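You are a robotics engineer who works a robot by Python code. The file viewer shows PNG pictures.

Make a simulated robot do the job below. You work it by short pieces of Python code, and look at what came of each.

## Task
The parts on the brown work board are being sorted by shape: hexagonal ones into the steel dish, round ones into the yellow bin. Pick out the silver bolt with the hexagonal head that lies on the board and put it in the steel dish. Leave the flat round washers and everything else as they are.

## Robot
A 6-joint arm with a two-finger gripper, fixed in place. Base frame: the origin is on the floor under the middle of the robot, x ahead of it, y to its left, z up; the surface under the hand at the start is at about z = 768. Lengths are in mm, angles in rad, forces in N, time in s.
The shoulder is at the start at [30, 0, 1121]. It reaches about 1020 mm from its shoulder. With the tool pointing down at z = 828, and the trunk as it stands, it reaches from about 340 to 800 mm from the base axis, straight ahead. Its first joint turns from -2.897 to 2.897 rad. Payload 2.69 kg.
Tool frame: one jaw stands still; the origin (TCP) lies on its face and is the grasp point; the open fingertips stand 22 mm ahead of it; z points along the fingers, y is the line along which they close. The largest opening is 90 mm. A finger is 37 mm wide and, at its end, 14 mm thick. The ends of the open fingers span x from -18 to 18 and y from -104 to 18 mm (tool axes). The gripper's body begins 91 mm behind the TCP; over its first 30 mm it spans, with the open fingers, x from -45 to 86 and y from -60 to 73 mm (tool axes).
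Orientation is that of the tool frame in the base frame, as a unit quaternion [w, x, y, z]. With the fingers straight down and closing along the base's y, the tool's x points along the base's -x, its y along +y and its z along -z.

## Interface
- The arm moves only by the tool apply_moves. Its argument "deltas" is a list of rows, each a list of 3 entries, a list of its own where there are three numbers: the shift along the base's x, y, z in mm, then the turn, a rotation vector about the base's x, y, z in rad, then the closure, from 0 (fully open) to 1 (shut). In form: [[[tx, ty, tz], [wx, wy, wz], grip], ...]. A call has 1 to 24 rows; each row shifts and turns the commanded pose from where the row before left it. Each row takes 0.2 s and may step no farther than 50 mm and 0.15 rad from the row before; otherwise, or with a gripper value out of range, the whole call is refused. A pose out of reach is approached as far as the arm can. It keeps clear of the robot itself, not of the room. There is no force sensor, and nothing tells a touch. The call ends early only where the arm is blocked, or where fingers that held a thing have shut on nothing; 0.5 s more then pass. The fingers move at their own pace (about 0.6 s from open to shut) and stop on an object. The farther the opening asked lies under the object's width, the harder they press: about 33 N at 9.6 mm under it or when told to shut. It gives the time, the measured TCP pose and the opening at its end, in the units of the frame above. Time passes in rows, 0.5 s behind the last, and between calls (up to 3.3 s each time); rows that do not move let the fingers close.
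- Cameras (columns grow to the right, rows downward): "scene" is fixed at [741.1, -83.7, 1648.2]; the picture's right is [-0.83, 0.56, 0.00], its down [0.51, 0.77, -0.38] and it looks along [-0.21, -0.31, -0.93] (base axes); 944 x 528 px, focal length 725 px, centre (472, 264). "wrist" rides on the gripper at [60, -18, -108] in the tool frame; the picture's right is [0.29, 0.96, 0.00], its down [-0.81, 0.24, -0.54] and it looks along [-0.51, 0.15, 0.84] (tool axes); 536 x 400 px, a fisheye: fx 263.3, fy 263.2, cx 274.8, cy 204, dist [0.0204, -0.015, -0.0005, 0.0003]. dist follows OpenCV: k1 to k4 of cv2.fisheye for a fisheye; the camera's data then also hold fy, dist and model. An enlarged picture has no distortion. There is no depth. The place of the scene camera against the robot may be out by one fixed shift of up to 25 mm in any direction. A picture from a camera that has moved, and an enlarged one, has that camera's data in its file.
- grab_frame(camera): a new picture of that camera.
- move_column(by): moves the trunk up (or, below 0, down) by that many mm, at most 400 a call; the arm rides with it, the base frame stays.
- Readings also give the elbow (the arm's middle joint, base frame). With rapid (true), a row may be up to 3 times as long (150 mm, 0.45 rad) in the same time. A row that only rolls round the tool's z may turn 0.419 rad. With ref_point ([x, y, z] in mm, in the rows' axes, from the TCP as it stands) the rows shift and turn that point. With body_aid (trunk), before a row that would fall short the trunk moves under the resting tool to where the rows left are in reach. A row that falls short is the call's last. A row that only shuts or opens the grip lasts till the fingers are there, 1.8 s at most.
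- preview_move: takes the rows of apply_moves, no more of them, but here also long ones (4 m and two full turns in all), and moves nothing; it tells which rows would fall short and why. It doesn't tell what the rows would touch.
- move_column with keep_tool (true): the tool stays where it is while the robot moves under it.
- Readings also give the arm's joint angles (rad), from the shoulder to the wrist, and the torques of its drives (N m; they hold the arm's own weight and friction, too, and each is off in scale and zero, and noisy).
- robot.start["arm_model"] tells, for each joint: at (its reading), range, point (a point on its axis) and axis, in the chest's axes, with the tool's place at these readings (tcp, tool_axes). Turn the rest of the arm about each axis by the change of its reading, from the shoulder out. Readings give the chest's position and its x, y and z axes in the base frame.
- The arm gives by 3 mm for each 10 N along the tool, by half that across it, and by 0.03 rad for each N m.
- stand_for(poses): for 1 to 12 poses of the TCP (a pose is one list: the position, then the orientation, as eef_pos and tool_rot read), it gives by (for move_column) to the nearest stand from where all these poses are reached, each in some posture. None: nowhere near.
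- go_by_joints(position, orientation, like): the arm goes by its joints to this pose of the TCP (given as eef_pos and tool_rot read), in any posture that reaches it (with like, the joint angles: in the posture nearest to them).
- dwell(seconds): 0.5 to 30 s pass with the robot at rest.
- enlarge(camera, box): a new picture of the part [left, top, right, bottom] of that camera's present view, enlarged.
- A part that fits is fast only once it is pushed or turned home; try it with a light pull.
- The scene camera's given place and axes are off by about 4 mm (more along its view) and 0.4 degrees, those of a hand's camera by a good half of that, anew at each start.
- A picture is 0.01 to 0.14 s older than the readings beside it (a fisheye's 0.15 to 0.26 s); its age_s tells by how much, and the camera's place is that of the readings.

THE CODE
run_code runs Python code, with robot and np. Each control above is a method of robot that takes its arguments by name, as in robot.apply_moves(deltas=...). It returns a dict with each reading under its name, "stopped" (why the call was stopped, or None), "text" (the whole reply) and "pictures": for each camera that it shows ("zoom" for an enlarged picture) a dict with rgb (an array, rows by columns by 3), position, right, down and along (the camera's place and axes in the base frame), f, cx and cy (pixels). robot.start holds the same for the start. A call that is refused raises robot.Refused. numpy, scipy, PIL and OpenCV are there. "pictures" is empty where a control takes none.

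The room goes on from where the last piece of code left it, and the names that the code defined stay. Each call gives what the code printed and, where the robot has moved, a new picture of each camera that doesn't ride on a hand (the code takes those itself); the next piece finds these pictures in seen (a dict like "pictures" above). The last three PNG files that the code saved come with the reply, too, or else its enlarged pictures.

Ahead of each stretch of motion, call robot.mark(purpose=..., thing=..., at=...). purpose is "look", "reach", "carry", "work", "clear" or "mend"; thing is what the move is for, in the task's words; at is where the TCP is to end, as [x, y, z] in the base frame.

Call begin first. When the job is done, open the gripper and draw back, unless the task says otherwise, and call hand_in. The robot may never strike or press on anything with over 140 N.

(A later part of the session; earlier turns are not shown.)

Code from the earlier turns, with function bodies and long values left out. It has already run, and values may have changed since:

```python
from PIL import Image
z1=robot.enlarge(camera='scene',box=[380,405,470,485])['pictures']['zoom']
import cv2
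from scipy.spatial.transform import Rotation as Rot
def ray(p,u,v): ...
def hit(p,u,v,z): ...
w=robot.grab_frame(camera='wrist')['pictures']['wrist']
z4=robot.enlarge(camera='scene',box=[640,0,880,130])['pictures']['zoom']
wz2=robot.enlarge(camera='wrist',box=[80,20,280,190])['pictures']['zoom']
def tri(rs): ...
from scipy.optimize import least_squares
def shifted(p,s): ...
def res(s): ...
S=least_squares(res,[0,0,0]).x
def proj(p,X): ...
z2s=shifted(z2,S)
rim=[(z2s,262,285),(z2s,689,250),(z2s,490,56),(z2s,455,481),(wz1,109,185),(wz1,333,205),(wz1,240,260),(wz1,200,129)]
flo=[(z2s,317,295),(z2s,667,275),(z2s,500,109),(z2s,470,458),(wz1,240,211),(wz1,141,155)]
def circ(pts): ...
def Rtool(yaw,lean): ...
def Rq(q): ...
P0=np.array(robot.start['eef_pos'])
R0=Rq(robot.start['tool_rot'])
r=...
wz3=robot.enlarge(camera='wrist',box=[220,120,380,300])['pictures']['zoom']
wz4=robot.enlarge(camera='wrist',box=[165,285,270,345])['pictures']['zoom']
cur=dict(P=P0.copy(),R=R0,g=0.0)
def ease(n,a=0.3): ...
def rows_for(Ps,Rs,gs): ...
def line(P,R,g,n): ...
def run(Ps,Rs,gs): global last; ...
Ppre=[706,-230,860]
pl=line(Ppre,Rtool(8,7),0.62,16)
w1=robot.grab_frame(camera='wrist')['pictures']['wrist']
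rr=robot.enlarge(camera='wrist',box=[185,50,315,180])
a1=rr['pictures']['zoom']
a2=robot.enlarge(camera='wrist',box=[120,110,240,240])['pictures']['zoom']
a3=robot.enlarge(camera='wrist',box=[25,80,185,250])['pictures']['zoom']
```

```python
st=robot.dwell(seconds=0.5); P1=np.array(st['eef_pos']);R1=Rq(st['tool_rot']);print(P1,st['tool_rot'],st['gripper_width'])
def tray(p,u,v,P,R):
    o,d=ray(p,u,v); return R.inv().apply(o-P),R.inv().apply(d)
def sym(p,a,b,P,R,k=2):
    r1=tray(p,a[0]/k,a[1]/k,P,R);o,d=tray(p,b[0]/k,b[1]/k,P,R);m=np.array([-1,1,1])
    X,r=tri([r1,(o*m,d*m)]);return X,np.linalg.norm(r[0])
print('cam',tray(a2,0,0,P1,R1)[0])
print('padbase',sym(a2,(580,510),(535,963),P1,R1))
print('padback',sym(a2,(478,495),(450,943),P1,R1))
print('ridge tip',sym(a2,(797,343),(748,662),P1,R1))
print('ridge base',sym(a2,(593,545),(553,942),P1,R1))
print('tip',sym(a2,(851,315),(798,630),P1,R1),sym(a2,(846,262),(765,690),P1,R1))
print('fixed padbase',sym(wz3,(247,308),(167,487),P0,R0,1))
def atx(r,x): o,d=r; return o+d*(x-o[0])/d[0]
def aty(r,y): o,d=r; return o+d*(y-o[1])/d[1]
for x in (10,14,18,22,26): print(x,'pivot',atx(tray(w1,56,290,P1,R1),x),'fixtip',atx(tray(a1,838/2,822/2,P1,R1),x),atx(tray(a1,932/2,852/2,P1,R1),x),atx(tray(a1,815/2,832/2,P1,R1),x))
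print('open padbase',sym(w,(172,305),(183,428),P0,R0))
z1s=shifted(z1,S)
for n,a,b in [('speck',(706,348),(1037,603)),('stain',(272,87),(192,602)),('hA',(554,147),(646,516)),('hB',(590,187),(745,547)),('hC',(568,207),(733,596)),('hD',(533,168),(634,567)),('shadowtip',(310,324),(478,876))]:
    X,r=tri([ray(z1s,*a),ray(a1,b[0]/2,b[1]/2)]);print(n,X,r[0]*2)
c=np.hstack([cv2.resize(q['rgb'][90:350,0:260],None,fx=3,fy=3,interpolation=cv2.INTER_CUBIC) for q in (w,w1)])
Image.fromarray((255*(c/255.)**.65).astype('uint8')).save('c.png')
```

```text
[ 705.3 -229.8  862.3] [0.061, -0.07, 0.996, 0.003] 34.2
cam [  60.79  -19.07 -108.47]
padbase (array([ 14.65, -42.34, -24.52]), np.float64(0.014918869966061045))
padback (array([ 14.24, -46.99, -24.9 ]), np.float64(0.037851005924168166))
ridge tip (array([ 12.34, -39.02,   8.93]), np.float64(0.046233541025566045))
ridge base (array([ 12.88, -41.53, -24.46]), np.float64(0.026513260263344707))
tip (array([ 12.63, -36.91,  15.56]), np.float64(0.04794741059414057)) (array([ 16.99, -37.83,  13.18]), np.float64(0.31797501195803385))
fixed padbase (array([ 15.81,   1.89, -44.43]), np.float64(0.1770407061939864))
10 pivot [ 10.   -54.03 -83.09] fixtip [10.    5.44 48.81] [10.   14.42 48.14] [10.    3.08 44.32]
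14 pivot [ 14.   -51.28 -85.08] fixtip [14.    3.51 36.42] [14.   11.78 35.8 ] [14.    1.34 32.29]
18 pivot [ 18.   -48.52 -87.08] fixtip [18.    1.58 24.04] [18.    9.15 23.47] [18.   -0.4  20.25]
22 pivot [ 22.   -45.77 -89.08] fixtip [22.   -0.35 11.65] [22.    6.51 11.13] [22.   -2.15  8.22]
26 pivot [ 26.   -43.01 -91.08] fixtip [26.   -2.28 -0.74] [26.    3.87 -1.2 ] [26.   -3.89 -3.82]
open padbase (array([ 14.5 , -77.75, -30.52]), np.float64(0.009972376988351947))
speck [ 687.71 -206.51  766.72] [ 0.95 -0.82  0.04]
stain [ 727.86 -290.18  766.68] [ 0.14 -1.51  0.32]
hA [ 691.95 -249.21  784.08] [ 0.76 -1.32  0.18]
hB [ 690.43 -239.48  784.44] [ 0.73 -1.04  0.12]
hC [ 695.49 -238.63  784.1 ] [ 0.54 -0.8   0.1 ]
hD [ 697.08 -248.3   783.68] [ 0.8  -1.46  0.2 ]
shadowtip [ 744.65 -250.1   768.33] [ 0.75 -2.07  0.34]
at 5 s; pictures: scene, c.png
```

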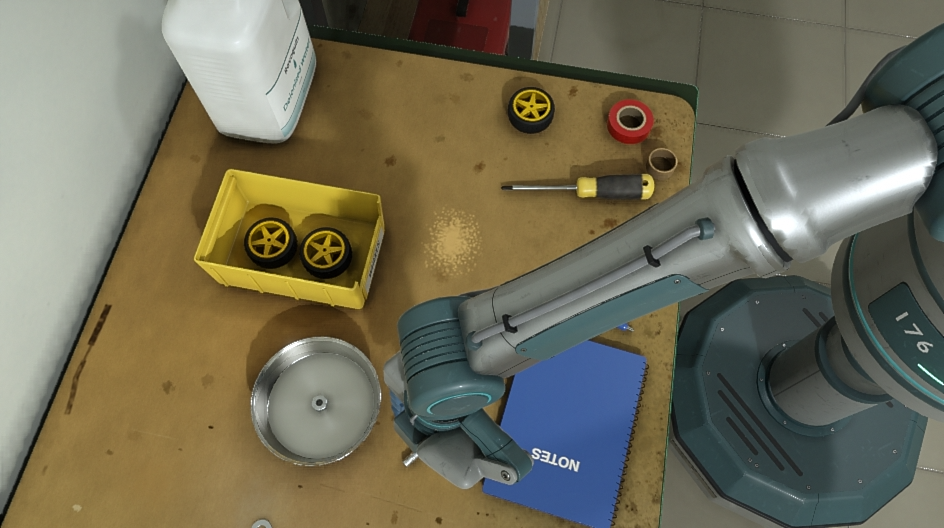

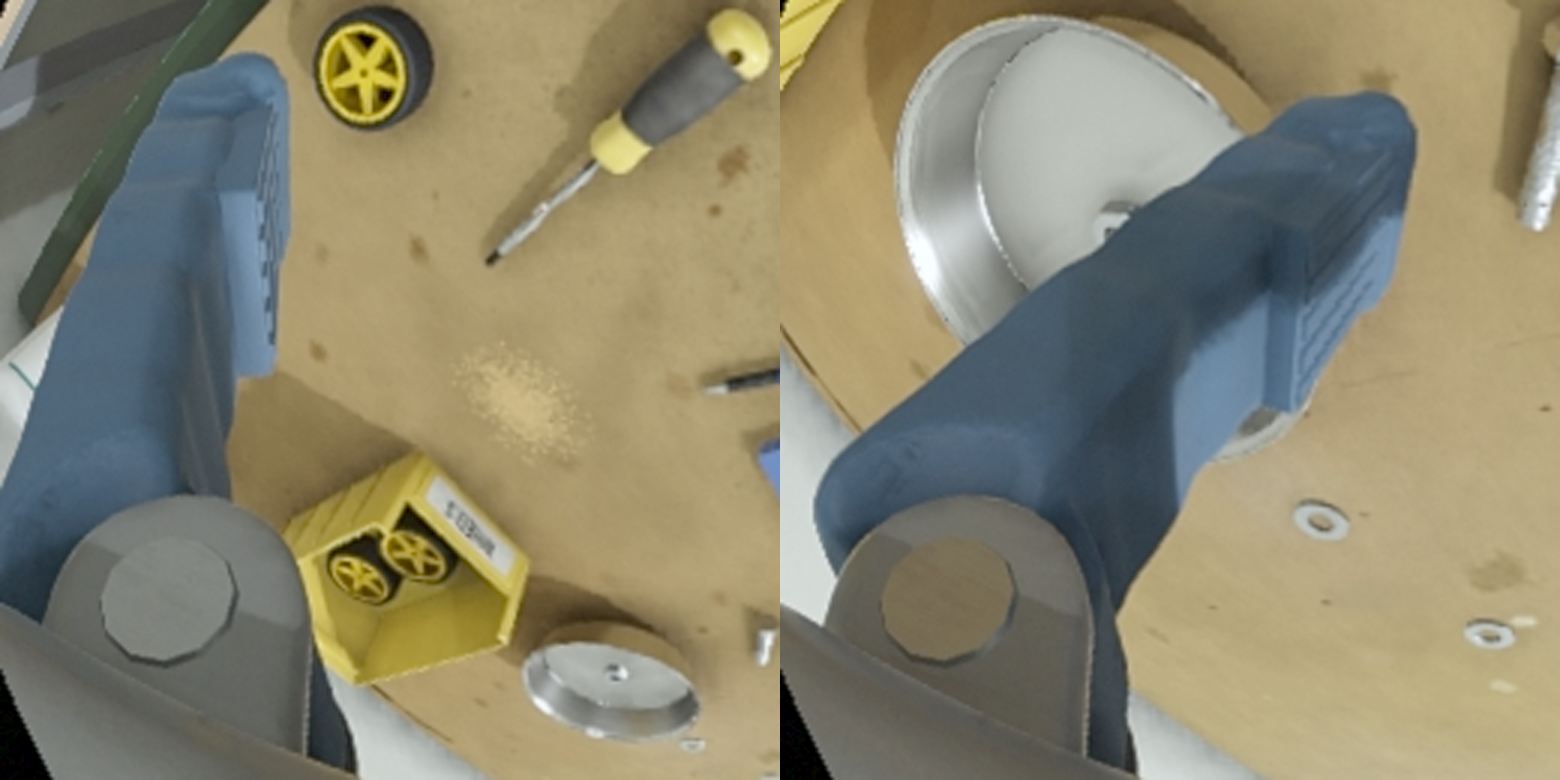

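```python
b1=robot.enlarge(camera='wrist',box=[250,135,325,210])['pictures']['zoom']
b2=robot.enlarge(camera='wrist',box=[150,112,240,202])['pictures']['zoom']
def sv(z,n,g=.6,k=2):
    im=cv2.resize(z['rgb'],None,fx=k,fy=k,interpolation=cv2.INTER_CUBIC);Image.fromarray((255*(im/255.)**g).astype('uint8')).save(n+'.png')
sv(b1,'b1');sv(b2,'b2')
print(sym(wz3,(218,88),(172,230),P0,R0,1))
z4s=shifted(z4,S)
for q in [(324,385),(344,404),(420,384),(90,70),(84,35),(110,89)]:
    print(q,[atx(tray(z4s,*q,P0,R0),x) for x in (-18,-14,0,18)])
im=z4['rgb'].copy()
for t in [(0,0,0),(18,0,22),(-18,0,22),(18,14,22),(-18,14,22),(18,-90,0),(-18,-90,0),(18,-104,0),(-18,-104,0),(18,0,0),(-18,0,0)]:
    u,v=proj(z4s,P0+R0.apply(t))[0]; cv2.circle(im,(int(u),int(v)),2,(255,0,0),-1);cv2.putText(im,str(t),(int(u)+3,int(v)),0,.3,(255,255,0))
Image.fromarray(im[:480,:640]).resize((1280,960),Image.LANCZOS).save('z4m.png')
```

```text
(array([16.56,  1.04, 24.19]), np.float64(0.15995881458391195))
(324, 385) [array([-18.  ,   2.47,   8.2 ]), array([-14.  ,   0.51,  13.68]), array([-0.  , -6.35, 32.87]), array([ 18.  , -15.17,  57.53])]
(344, 404) [array([-18.  ,   9.92,   7.63]), array([-14.  ,   8.02,  13.11]), array([ 0.  ,  1.4 , 32.27]), array([18.  , -7.13, 56.91])]
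(420, 384) [array([-18.  ,  25.03, -18.92]), array([-14.  ,  23.27, -13.68]), array([ 0.  , 17.11,  4.66]), array([18.  ,  9.19, 28.24])]
(90, 70) [array([-18.  , -99.25, -11.2 ]), array([ -14.  , -102.12,   -5.89]), array([  -0.  , -112.15,   12.68]), array([  18.  , -125.04,   36.57])]
(84, 35) [array([ -18.  , -104.7 ,  -19.12]), array([ -14.  , -107.62,  -13.88]), array([   0.  , -117.82,    4.45]), array([  18.  , -130.93,   28.02])]
(110, 89) [array([-18.  , -91.25, -11.71]), array([-14.  , -94.05,  -6.4 ]), array([   0.  , -103.83,   12.16]), array([  18.  , -116.41,   36.03])]
at 5 s; pictures: b1.png, b2.png, z4m.png
```

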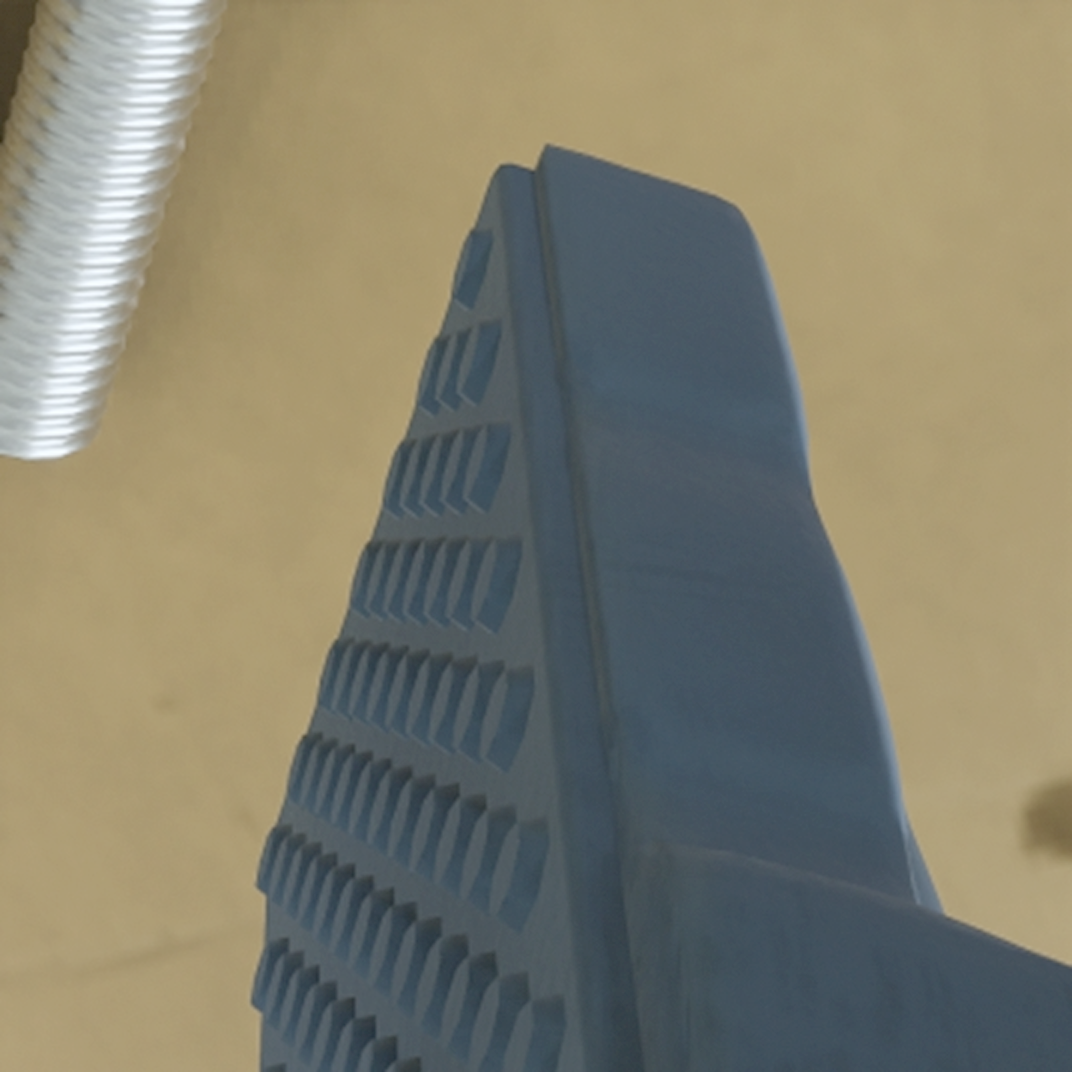

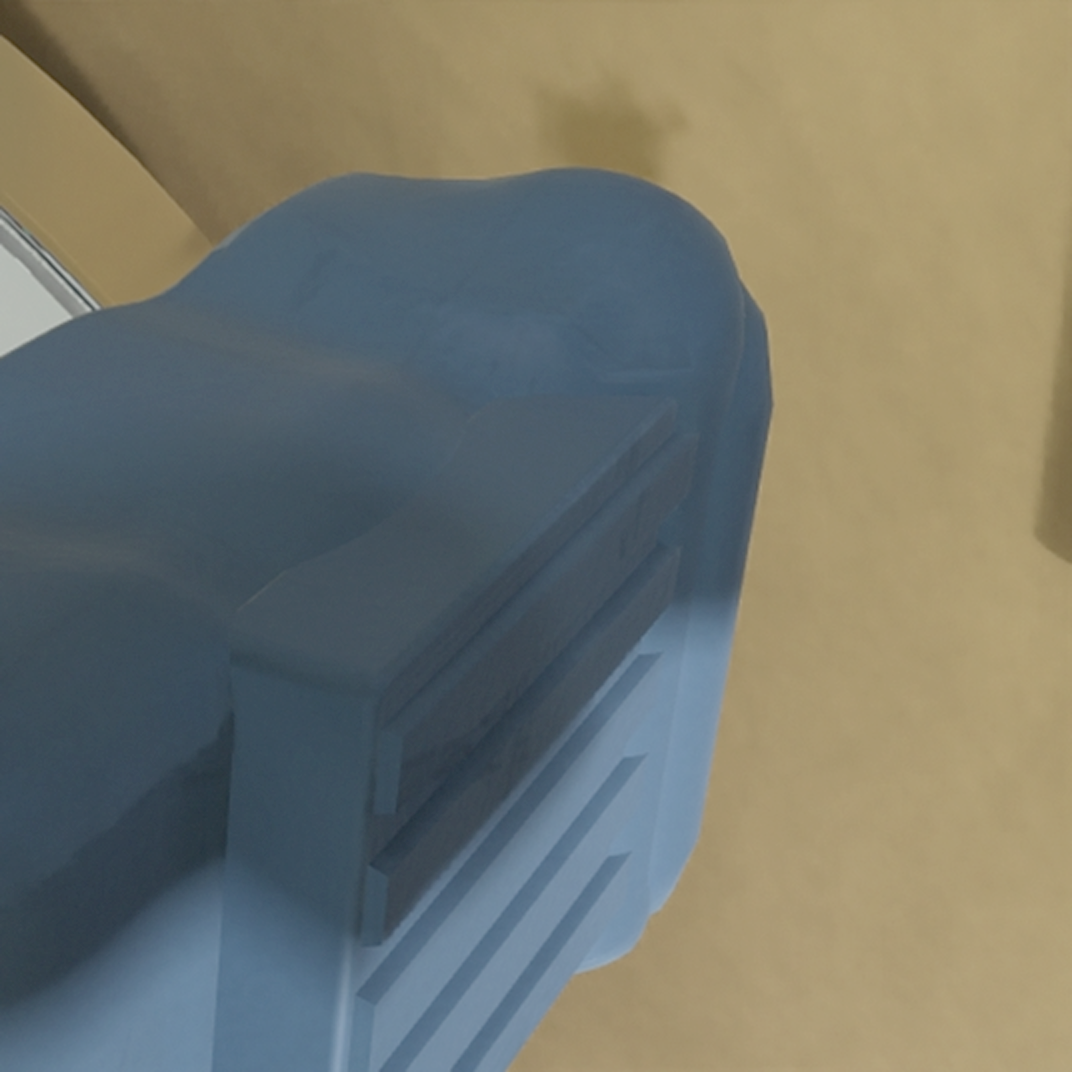

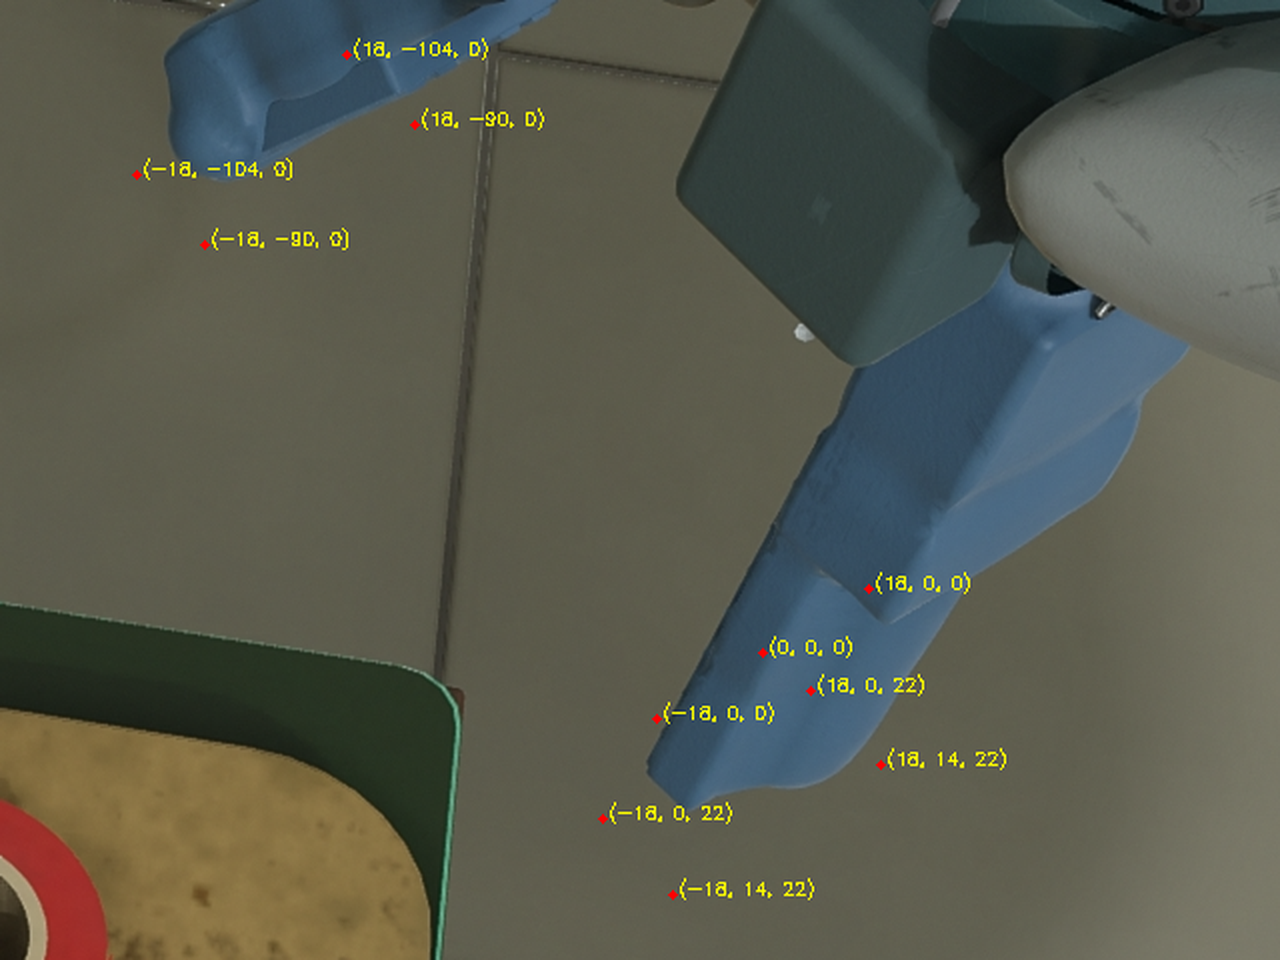

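```python
print('ridges',sym(b2,(697,437),(619,900),P1,R1), sym(b2,(683,546),(636,807),P1,R1))
print('lip',sym(b2,(773,405),(698,835),P1,R1),sym(b2,(765,318),(662,908),P1,R1))
print('padbase',sym(b2,(402,733),(402,733),P1,R1))
for q in [(215,245),(360,173),(480,180),(580,168),(660,186),(720,228),(742,282),(765,318),(773,405),(676,400),(380,690)]:
    print(q,[atx(tray(b2,q[0]/2,q[1]/2,P1,R1),x)[1:] for x in (13,15,17,18.5)])
for q in [(698,835),(662,908),(635,950),(585,972)]:
    print('far',q,[atx(tray(b2,q[0]/2,q[1]/2,P1,R1),x)[1:] for x in (-13,-15,-17,-18.5)])
for q in [(547,145),(738,207),(500,165),(812,500),(650,845)]:
    print('fix',q,[atx(tray(b1,q[0]/2,q[1]/2,P1,R1),x)[1:] for x in (15,16,17,18.5)])
print('knobs',sym(b1,(475,232),(257,888),P1,R1),sym(b1,(436,338),(287,800),P1,R1),sym(b1,(403,441),(319,705),P1,R1))
im=wz2['rgb'][290:,:200];Image.fromarray((255*(cv2.resize(im,None,fx=4,fy=4,interpolation=cv2.INTER_CUBIC)/255.)**.7).astype('uint8')).save('o.png')
```

```text
ridges (array([ 12.46, -39.03,   8.81]), np.float64(0.1088802279040993)) (array([  7.05, -38.91,   8.88]), np.float64(0.12597260522651543))
lip (array([ 12.02, -36.95,  16.22]), np.float64(0.01432182012234749)) (array([ 16.37, -37.93,  15.35]), np.float64(0.09086260929442291))
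padbase (array([  0.  , -47.42,  -2.16]), np.float64(4.709807127603952e-14))
(215, 245) [array([-62.06,  14.  ]), array([-60.26,   8.88]), array([-58.46,   3.76]), array([-57.11,  -0.08])]
(360, 173) [array([-60.48,  28.75]), array([-58.75,  23.01]), array([-57.01,  17.27]), array([-55.71,  12.97])]
(480, 180) [array([-55.75,  32.83]), array([-54.21,  26.93]), array([-52.68,  21.02]), array([-51.52,  16.59])]
(580, 168) [array([-52.33,  39.31]), array([-50.94,  33.13]), array([-49.55,  26.95]), array([-48.5 ,  22.32])]
(660, 186) [array([-48.24,  40.21]), array([-47.02,  33.99]), array([-45.8 ,  27.78]), array([-44.89,  23.11])]
(720, 228) [array([-44.08,  36.24]), array([-43.04,  30.19]), array([-41.99,  24.13]), array([-41.21,  19.6 ])]
(742, 282) [array([-41.33,  28.96]), array([-40.4 ,  23.21]), array([-39.47,  17.47]), array([-38.77,  13.16])]
(765, 318) [array([-39.27,  24.76]), array([-38.42,  19.19]), array([-37.57,  13.62]), array([-36.94,   9.44])]
(773, 405) [array([-36.58,  13.72]), array([-35.84,   8.61]), array([-35.11,   3.51]), array([-34.56,  -0.33])]
(676, 400) [array([-40.48,  11.06]), array([-39.58,   6.06]), array([-38.68,   1.07]), array([-38.01,  -2.68])]
(380, 690) [array([-42.92, -22.33]), array([-41.93, -25.93]), array([-40.93, -29.53]), array([-40.18, -32.23])]
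far (698, 835) [array([-37.2,  17.9]), array([-37.7 ,  21.32]), array([-38.19,  24.74]), array([-38.56,  27.31])]
far (662, 908) [array([-37.19,   9.92]), array([-37.68,  13.13]), array([-38.17,  16.34]), array([-38.54,  18.74])]
far (635, 950) [array([-37.46,   5.53]), array([-37.95,   8.62]), array([-38.45,  11.71]), array([-38.83,  14.02])]
far (585, 972) [array([-39.12,   2.58]), array([-39.66,   5.58]), array([-40.2 ,   8.59]), array([-40.61,  10.85])]
fix (547, 145) [array([ 2.91, 33.65]), array([ 2.43, 30.54]), array([ 1.95, 27.44]), array([ 1.23, 22.79])]
fix (738, 207) [array([11.01, 32.91]), array([10.36, 29.82]), array([ 9.7 , 26.74]), array([ 8.72, 22.11])]
fix (500, 165) [array([ 0.78, 29.61]), array([ 0.35, 26.6 ]), array([-0.09, 23.59]), array([-0.74, 19.07])]
fix (812, 500) [array([11.03,  4.98]), array([10.37,  2.51]), array([9.72, 0.03]), array([ 8.73, -3.68])]
fix (650, 845) [array([  3.23, -22.13]), array([  2.74, -24.01]), array([  2.25, -25.89]), array([  1.52, -28.72])]
knobs (array([14.9 , -0.44, 21.66]), np.float64(0.018277166818556134)) (array([10.48, -0.5 , 21.6 ]), np.float64(0.09548251734993915)) (array([ 5.99, -0.44, 21.8 ]), np.float64(0.07669398462885532))
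at 5 s; pictures: o.png
```

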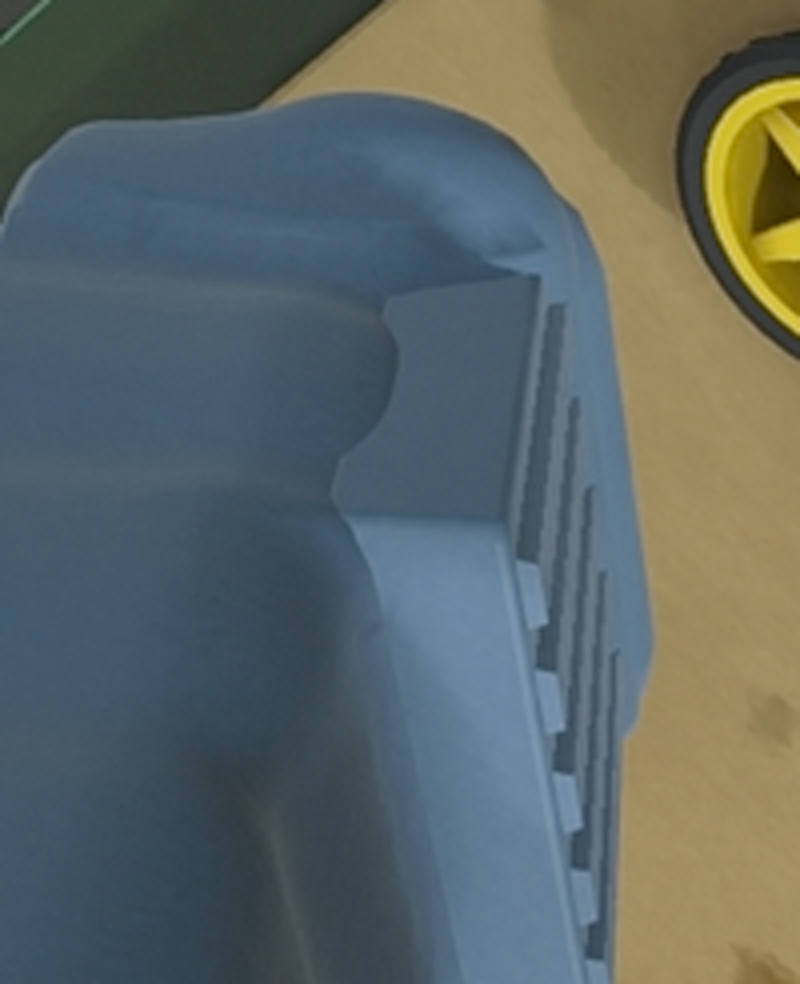

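```python
H=lambda u,v,z:hit(a1,u/2,v/2,z)
hc=np.mean([H(646,516,784.4),H(745,547,784.4),H(733,596,784.1),H(634,567,784.1)],0);print('headtop',hc,np.linalg.norm(H(733,596,784.1)-H(634,567,784.1)))
print('corners',H(594,515,776),H(603,472,776),H(795,535,776),H(784,575,776),np.linalg.norm(H(603,472,776)-H(795,535,776)))
s1=(H(628,590,775.5)+H(720,612,775.5))/2; s2=(H(540,935,772.6)+H(619,955,772.6))/2
print(s1,s2,np.linalg.norm(H(628,590,775.5)-H(720,612,775.5)),np.linalg.norm(H(540,935,772.6)-H(619,955,772.6)),np.degrees(np.arctan2(*(s2-s1)[1::-1])))
rim2=rim+[(a3,u/2,v/2) for u,v in [(263,450),(460,285),(700,336),(900,465),(380,690),(990,890)]]
flo2=flo+[(a3,u/2,v/2) for u,v in [(476,460),(540,348),(600,325),(510,585),(590,682)]]
print(circ(rim2));print(circ(flo2))
print(tri([ray(z2s,486,272),ray(wz4,230,255),ray(a3,757/2,630/2)]))
```

```text
headtop [ 694.06 -244.48  784.25] 10.142060039096894
corners [ 697.11 -254.28  776.  ] [ 692.84 -255.01  776.  ] [ 690.19 -235.01  776.  ] [ 694.31 -234.28  776.  ] 20.178387704854327
[ 701.83 -243.43  775.5 ] [ 746.12 -237.04  772.6 ] 9.82960262917288 9.793414160353095 8.20293340225996
(array([ 792.12, -350.46,  812.12,   75.41]), array([-0.58, -0.39, -1.71,  0.93, -0.71, -0.28,  0.08,  0.73,  1.05,
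        0.61,  0.39, -0.46,  0.74, -0.39]))
(array([ 792.3 , -350.45,  782.61,   63.99]), array([-0.88, -0.18, -1.97,  0.93, -1.  , -0.3 ,  0.54,  0.39,  0.54,
        1.19,  0.73]))
(array([ 792.15, -350.99,  792.08]), [array([-0.76, -1.18,  0.29]), array([-0.08, -0.52, -0.12]), array([ 0.84,  1.7 , -0.16])])
at 5 s; pictures: none, as the robot has not moved
```

```python
o,d=tray(z4s,324,385,P0,R0);C=np.array([-17.7,1.6,25.]);off=(C-o)-d*((C-o)@d);print(off)
m=np.array([-1,1,1])
rays=[]
for q in [(85,70),(90,82),(99,88),(110,90),(121,87)]:
    o,d=tray(z4s,*q,P0,R0);rays.append(((o+off)*m,d*m))
for q in [(300,99),(360,92),(430,101),(490,127),(540,172)]:
    rays.append(tray(wz2,q[0]/4,290+q[1]/4,P0,R0))
f=lambda x:[np.linalg.norm(np.cross(x[:3]-o,d))-x[3] for o,d in rays]
r=least_squares(f,[10,-98,0,8]);print(r.x,r.fun)
print('open pad base',sym(w,(172,305),(183,428),P0,R0), atx(tray(wz2,507/4,290+522/4,P0,R0),14.6), 'pad end',atx(tray(wz2,540/4,290+277/4,P0,R0),14.3),'lip',atx(tray(wz2,605/4,290+280/4,P0,R0),12),sym(wz2,(605/4,290+280/4),(654/4,290+650/4),P0,R0,1))
print('ridge end open',atx(tray(wz2,568/4,290+305/4,P0,R0),12.46),'ridge base',atx(tray(wz2,540/4,290+563/4,P0,R0),12.46))
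print('34: ridge end',atx(tray(b2,697/2,437/2,P1,R1),12.46),'ridge base',atx(tray(b2,402/2,733/2,P1,R1),12.46))
```

```text
[-7.32  2.86  6.36]
[   1.58 -106.36    1.08   17.32] [-1.01  0.57  0.86  0.51 -0.63 -0.21  0.34  0.56  0.15 -1.14]
open pad base (array([ 14.5 , -77.75, -30.52]), np.float64(0.009972376988351947)) [ 14.6  -77.71 -31.14] pad end [ 14.3  -94.76  -3.79] lip [ 12.   -96.48   3.58] (array([ 12.23, -96.12,   3.03]), np.float64(0.023534314234554102))
ridge end open [ 12.46 -94.54  -2.33] ridge base [ 12.46 -77.24 -30.3 ]
34: ridge end [ 12.46 -38.92   8.82] ridge base [ 12.46 -41.61 -23.93]
at 5 s; pictures: none, as the robot has not moved
```

```python
c1=robot.enlarge(camera='wrist',box=[60,0,200,100])['pictures']['zoom']
im=cv2.resize(c1['rgb'],None,fx=2,fy=2,interpolation=cv2.INTER_CUBIC).astype(float)
Image.fromarray(np.clip((im-30)*2,0,255).astype('uint8')).save('c1.png')
c2=robot.enlarge(camera='scene',box=[360,350,480,480])['pictures']['zoom']
Image.fromarray(c2['rgb']).save('c2.png')
```

```text
at 5 s; pictures: c1.png, c2.png
```

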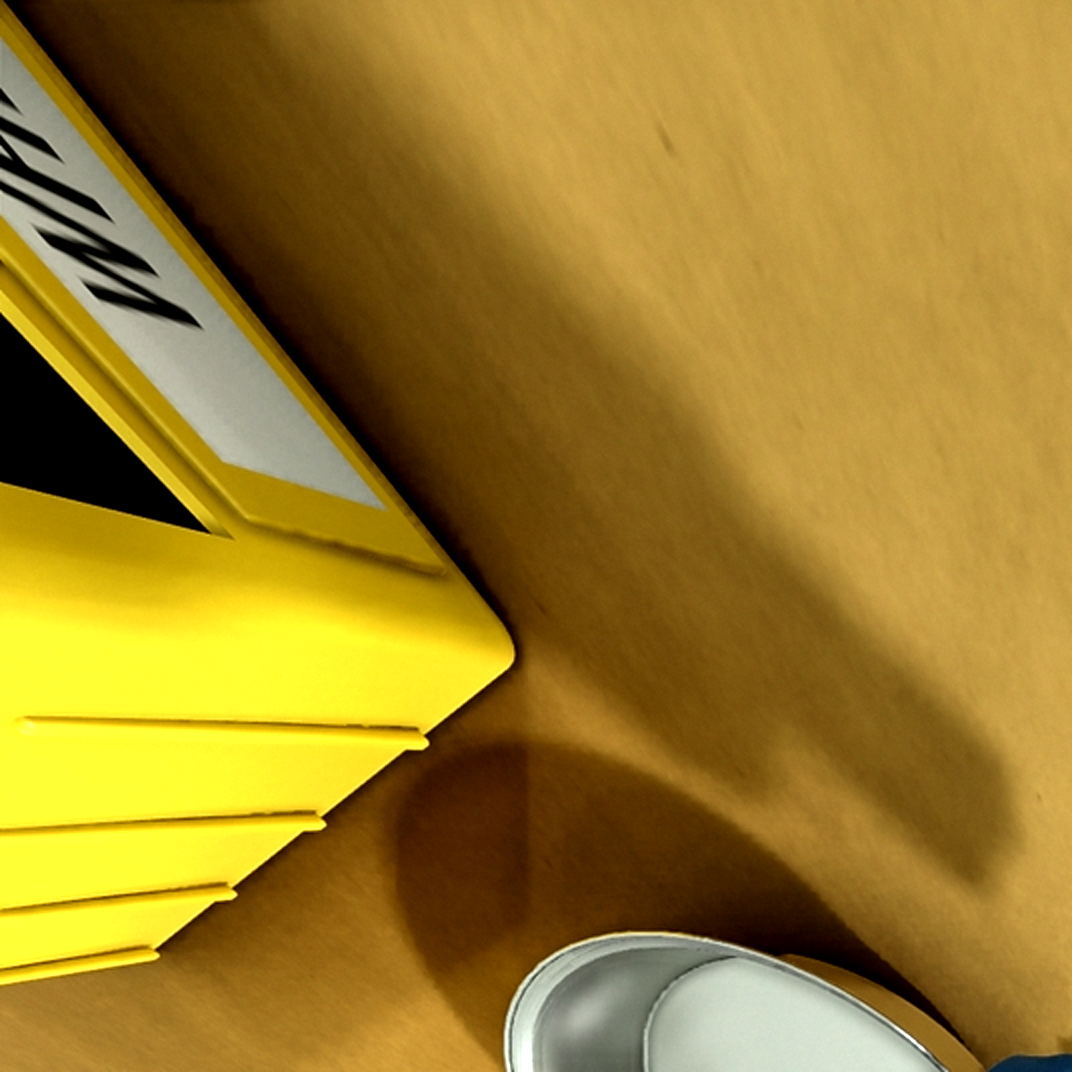

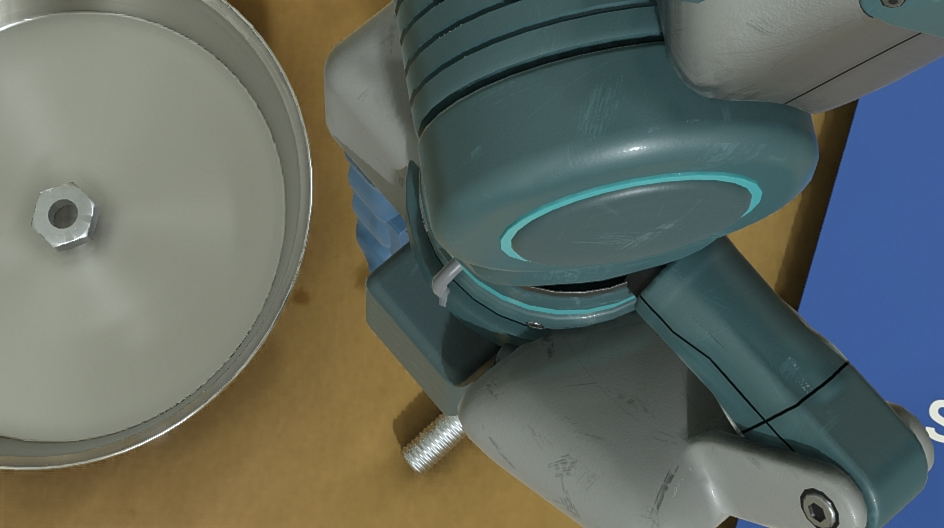

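```python
cam=tray(a2,0,0,P1,R1)[0]; camreal=np.array([57.1,-16.4,-103.3])
def real(X): return camreal+0.94*(X-cam)
prof=[real(atx(tray(z,u/2,v/2,P1,R1),15.5)) for z,u,v in [(a2,560,160),(a2,430,245),(a2,330,275),(a2,230,355),(a2,150,385),(a2,0,470),(a3,700,660),(a3,600,703),(a3,470,775),(a3,200,910)]]
piv=real(np.array([20,-46,-87.]))
def jaw(X,op):
    a=(op-34.2)/92.; Y=Rot.from_rotvec([a,0,0]).apply(X-piv)+piv; return Y
def Rt(yaw,lean,roll): return Rtool(yaw,lean)*Rot.from_euler('x',-roll,degrees=True)
Rg=Rt(8.2,1.5,3);print(Rg.as_matrix().T)
Pg=np.array([719.5,-231.3,786])
for X in prof:
    Y=jaw(X*[-1,1,1],21);W=Pg+Rg.apply(Y);print(X,Y,W,np.linalg.norm(W[:2]-[795,-349]))
```

```text
[[-0.99 -0.14 -0.03]
 [-0.14  0.99  0.05]
 [ 0.02  0.06 -1.  ]]
[ 14.53 -53.48  18.51] [-14.53 -38.83  19.15] [ 739.81 -266.54  765.23] 99.22519786914455
[ 14.53 -54.12  -0.79] [-14.53 -42.22   0.13] [ 739.95 -270.94  784.04] 95.51824239075606
[ 14.53 -56.26  -8.23] [-14.53 -45.4   -6.92] [ 740.28 -274.48  790.91] 92.45085387562143
[ 14.53 -55.75 -19.91] [-14.53 -46.56 -18.56] [ 740.23 -276.27  802.47] 91.04109211708504
[ 14.53 -56.88 -24.71] [-14.53 -48.37 -23.15] [ 740.41 -278.32  806.96] 89.31148233533021
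[ 14.53 -57.54 -34.69] [-14.53 -50.45 -32.93] [ 740.53 -280.91  816.61] 87.19514062123194
[ 14.53 -57.75 -42.95] [-14.53 -51.84 -41.07] [ 740.58 -282.74  824.67] 85.74879255038257
[ 14.53 -59.36 -50.66] [-14.53 -54.53 -48.47] [ 740.83 -285.81  831.91] 83.23229345638734
[ 14.53 -59.98 -59.92] [-14.53 -56.48 -57.55] [ 740.94 -288.23  840.88] 81.33233923957859
[ 14.53 -61.6  -72.25] [-14.53 -59.85 -69.52] [ 741.2  -292.23  852.65] 78.21115502735454
at 5 s; pictures: none, as the robot has not moved
```

```python
robot.mark(purpose='reach',thing='silver bolt with the hexagonal head',at=[720,-234,788])
run(*line([719.8,-231.5,794.5],Rg,0.765,7))
st=robot.dwell(seconds=0.5);P2=np.array(st['eef_pos']);R2=Rq(st['tool_rot']);print(P2,st['joint torques'])
w2=robot.grab_frame(camera='wrist')['pictures']['wrist']
Image.fromarray(w2['rgb']).resize((1072,800),Image.LANCZOS).save('w2.png')
d1=robot.enlarge(camera='wrist',box=[180,85,330,235])['pictures']['zoom'];sv(d1,'d1',.75)
```

```text
t: 7.2
eef_pos: [717.6, -230.5, 796.2]
tool_rot: [0.012, -0.071, 0.997, 0.028]
gripper_width: 20.7
joint angles: [0.344, 1.218, 0.0, 0.974, 0.073, 0.946, -0.531]
joint torques: [0.1, -36.31, -0.03, -9.12, 0.05, -0.18, -0.06]
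elbow: [402.3, -132.4, 1223.9]
joints allow a turn about the tool's z of: [3.491, -2.443]
trunk travel left (down, up): [-190.0, 350.0]
chest position: [4.9, -1.6, 1120.7]
chest axes: [[1.0, 0.0, -0.0042], [0.0, 1.0, 0.0013], [0.0042, -0.0013, 1.0]]
[ 717.1 -230.4  796. ] [0.06, -35.76, 0.11, -8.66, 0.06, -0.08, -0.05]
at 8 s; pictures: scene, w2.png, d1.png
```

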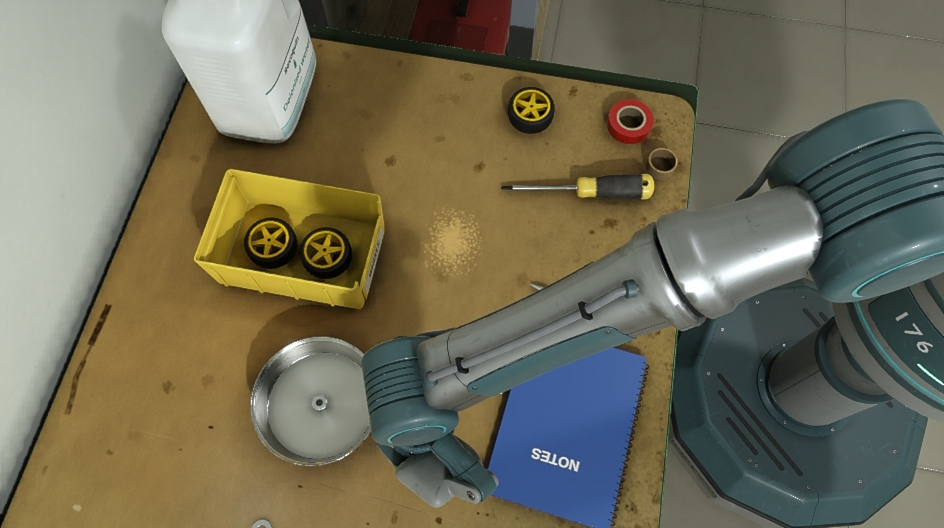

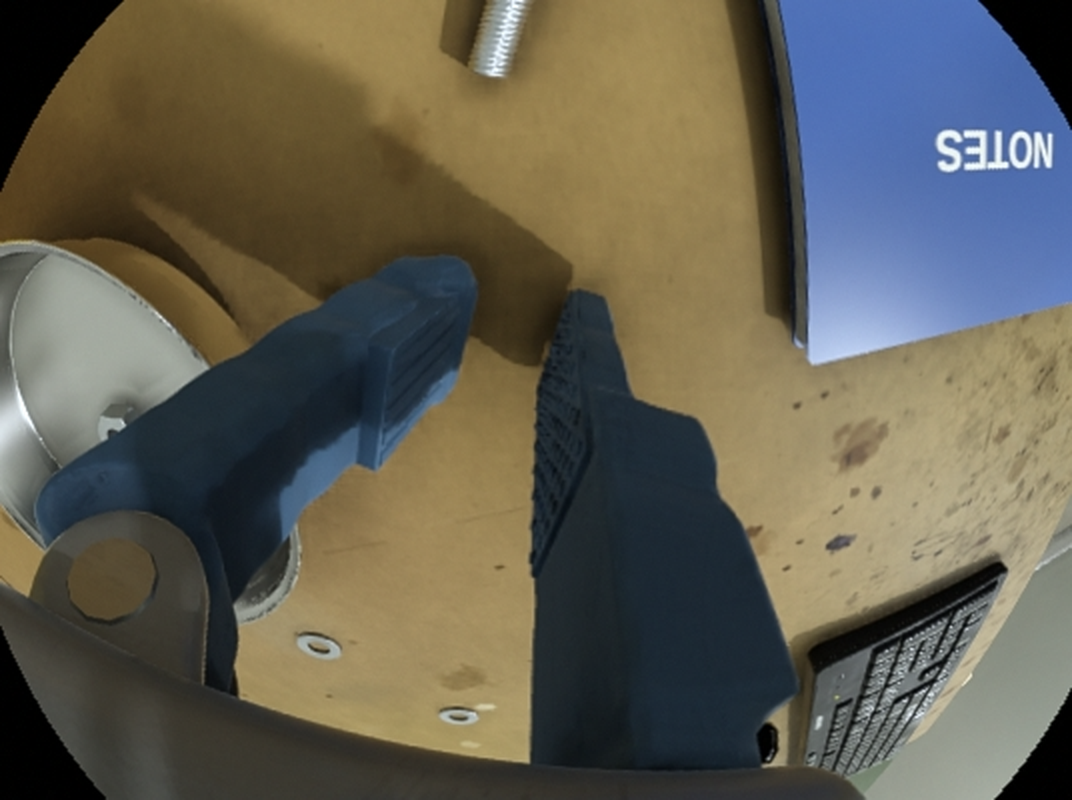

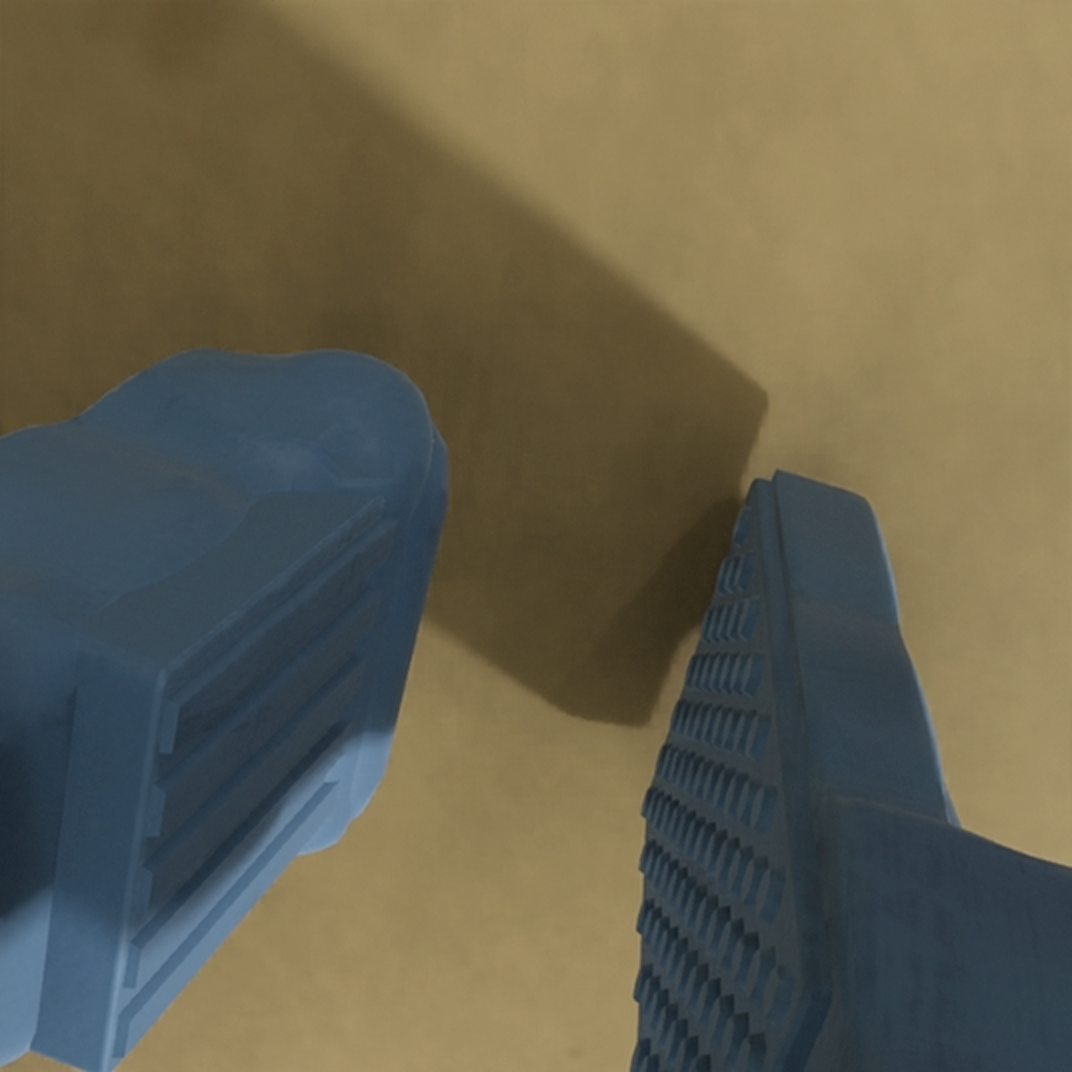

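```python
e1=robot.enlarge(camera='wrist',box=[200,0,310,70])['pictures']['zoom'];sv(e1,'e1',.9)
st=robot.dwell(seconds=1.0)
w3=robot.grab_frame(camera='wrist')['pictures']['wrist']
Image.fromarray(w3['rgb']).resize((1072,800),Image.LANCZOS).save('w3.png')
e2=robot.enlarge(camera='scene',box=[380,300,560,440])['pictures']['zoom'];Image.fromarray(e2['rgb']).save('e2.png')
print(hit(w2,244,35,772.5),hit(w2,254.5,0,774), 'stain',hit(w2,200,77,767.3),hit(w1,222,67,767.3))
```

```text
[ 658.38 -272.91  772.5 ] [ 641.23 -275.42  774.  ] stain [ 685.7  -285.39  767.3 ] [ 682.81 -287.22  767.3 ]
at 9 s; pictures: scene, e1.png, w3.png, e2.png
```

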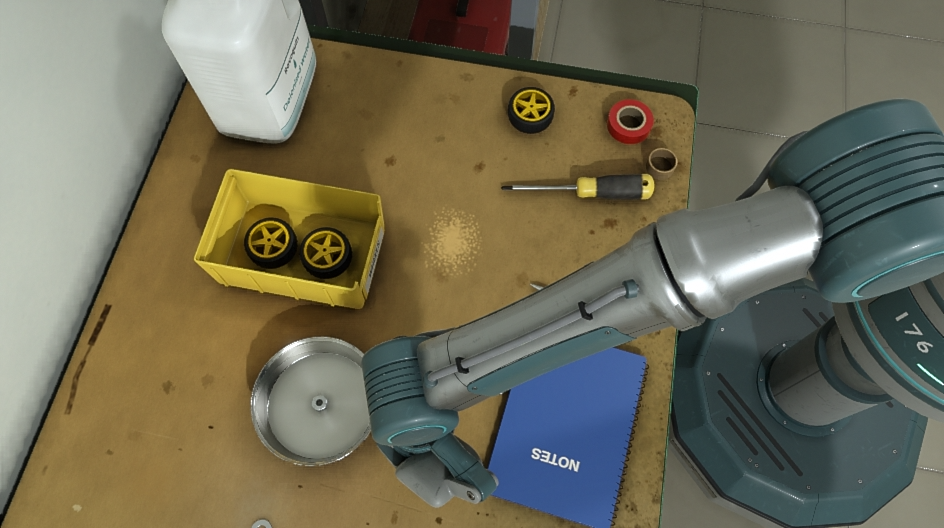

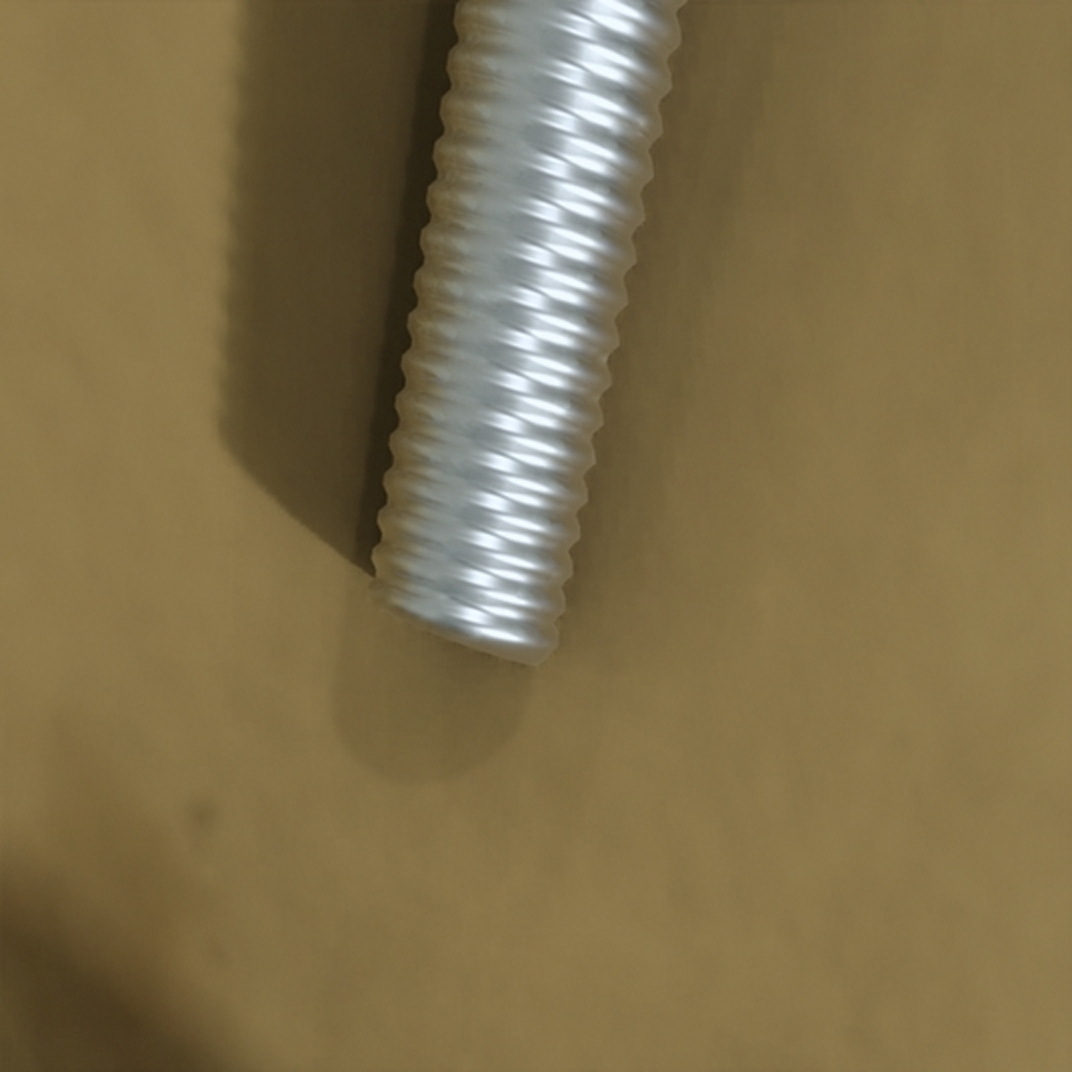

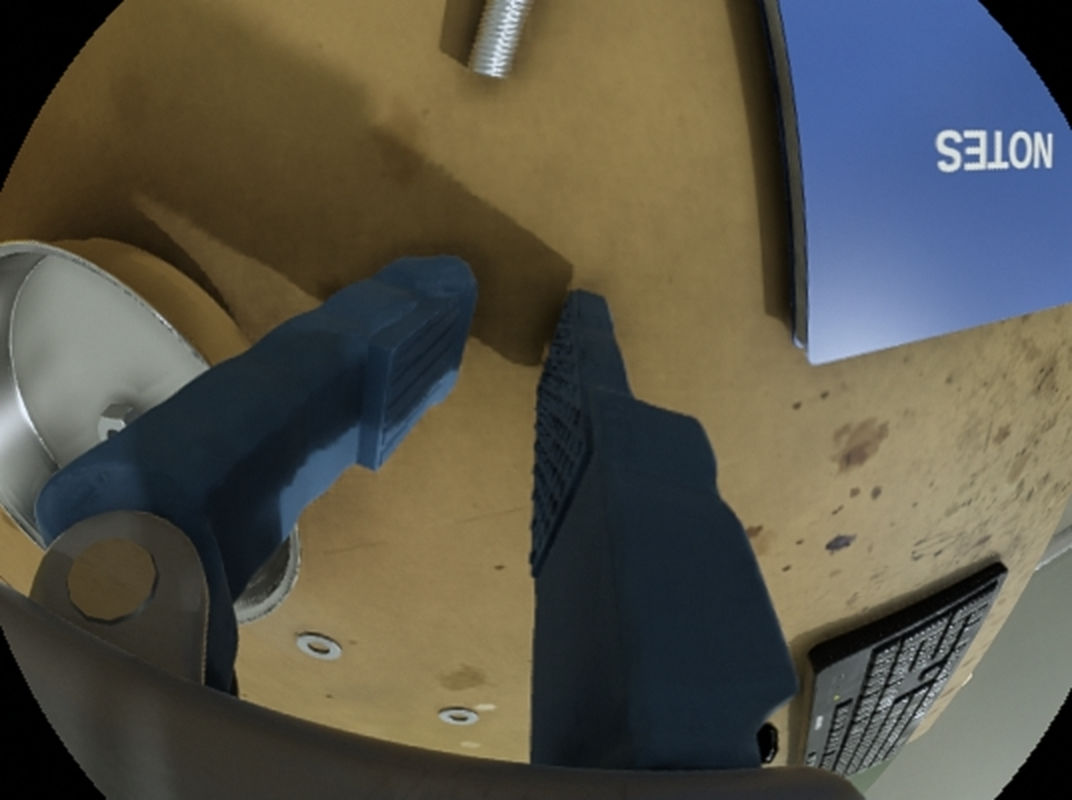

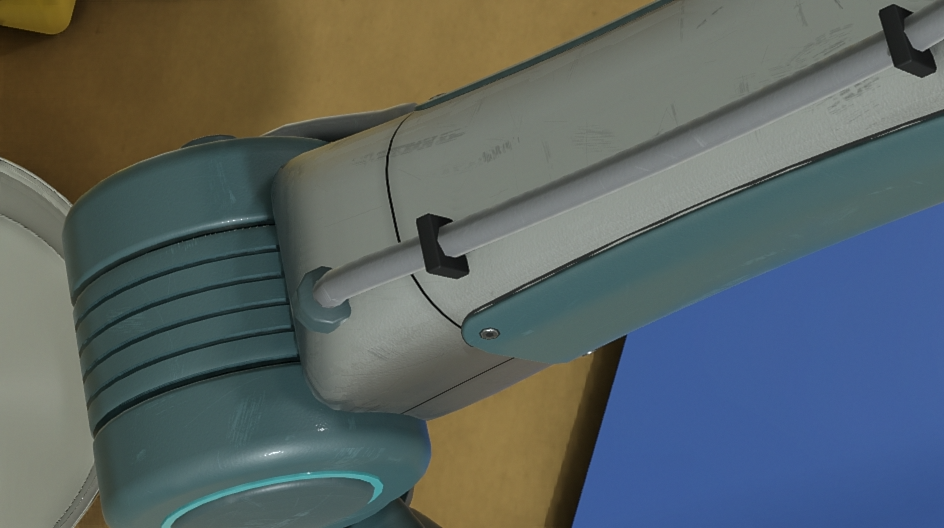

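```python
X,r=tri([ray(a1,409/2,111/2),ray(e1,202/2,815/2)]);print('speck',X,r[0])
print('stain',tri([ray(w1,510/2,452/2),ray(w2,499/2,567/2)]))
ZT=767.3
E=lambda u,v,z:hit(e1,u/2,v/2,z)
for zz in (771,772.6,774):
    t=(E(370,590,zz)+E(553,660,zz))/2; n=(E(458,5,zz+1.4)+E(667,85,zz+1.4))/2
    print(t,n,np.degrees(np.arctan2(*(t-n)[1::-1])),np.linalg.norm(E(373,560,zz)-E(560,637,zz)), 'pitch',np.linalg.norm(E(455,22,zz+1.3)-E(372,558,zz))/13)
sh2=hit(d1,767/2,397/2,ZT); sh1=hit(c1,1015/2,790/2,ZT)
corner=np.array([17,8.5,22]);K1=P1+R1.apply(corner);K2=P2+R2.apply(corner)
L=((sh1-sh2)[:2]-(K1-K2)[:2])/(K1-K2)[2];print('light',L,sh2,K2)
Ld=np.r_[L,-1];Ld/=np.linalg.norm(Ld)
X,r=tri([(sh2,Ld),ray(d1,865/2,497/2)]);print('corner',X,r[0],R2.inv().apply(X-P2))
print('shadow edge',hit(d1,655/2,700/2,ZT),hit(d1,645/2,727/2,ZT),hit(d1,570/2,715/2,ZT),hit(d1,425/2,622/2,ZT))
print('fixed corner ray',[atx(tray(d1,865/2,497/2,P2,R2),x) for x in (17.7,19,20.3)],tray(d1,0,0,P2,R2)[0])
```

```text
speck [ 673.61 -283.54  765.37] [-0.02  0.07 -0.01]
stain (array([ 815.16, -206.25,  770.98]), [array([ 0.05, -0.07,  0.02]), array([-0.05,  0.07, -0.02])])
[ 659.2  -272.81  771.  ] [ 637.22 -276.05  772.4 ] 8.400450348743714 9.944908507912256 pitch 1.5510968056465642
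[ 659.2 -272.7  772.6] [ 637.49 -275.9   774.  ] 8.397257569393066 9.822226521692828 pitch 1.5318287569731557
[ 659.19 -272.6   774.  ] [ 637.72 -275.77  775.4 ] 8.394396971942426 9.714879783750803 pitch 1.5149700741007945
light [-0.31 -1.38] [ 696.47 -232.22  767.3 ] [ 699.51 -223.13  774.03]
corner [ 698.61 -223.    774.02] [ 0.05 -0.02  0.01] [17.87  8.76 22.  ]
shadow edge [ 725.53 -228.96  767.3 ] [ 728.44 -228.63  767.3 ] [ 730.   -235.34  767.3 ] [ 726.47 -250.42  767.3 ]
fixed corner ray [array([17.7 ,  8.81, 22.36]), array([19.  ,  7.95, 18.33]), array([20.3 ,  7.09, 14.29])] [  59.56  -18.94 -107.59]
at 9 s; pictures: none, as the robot has not moved
```

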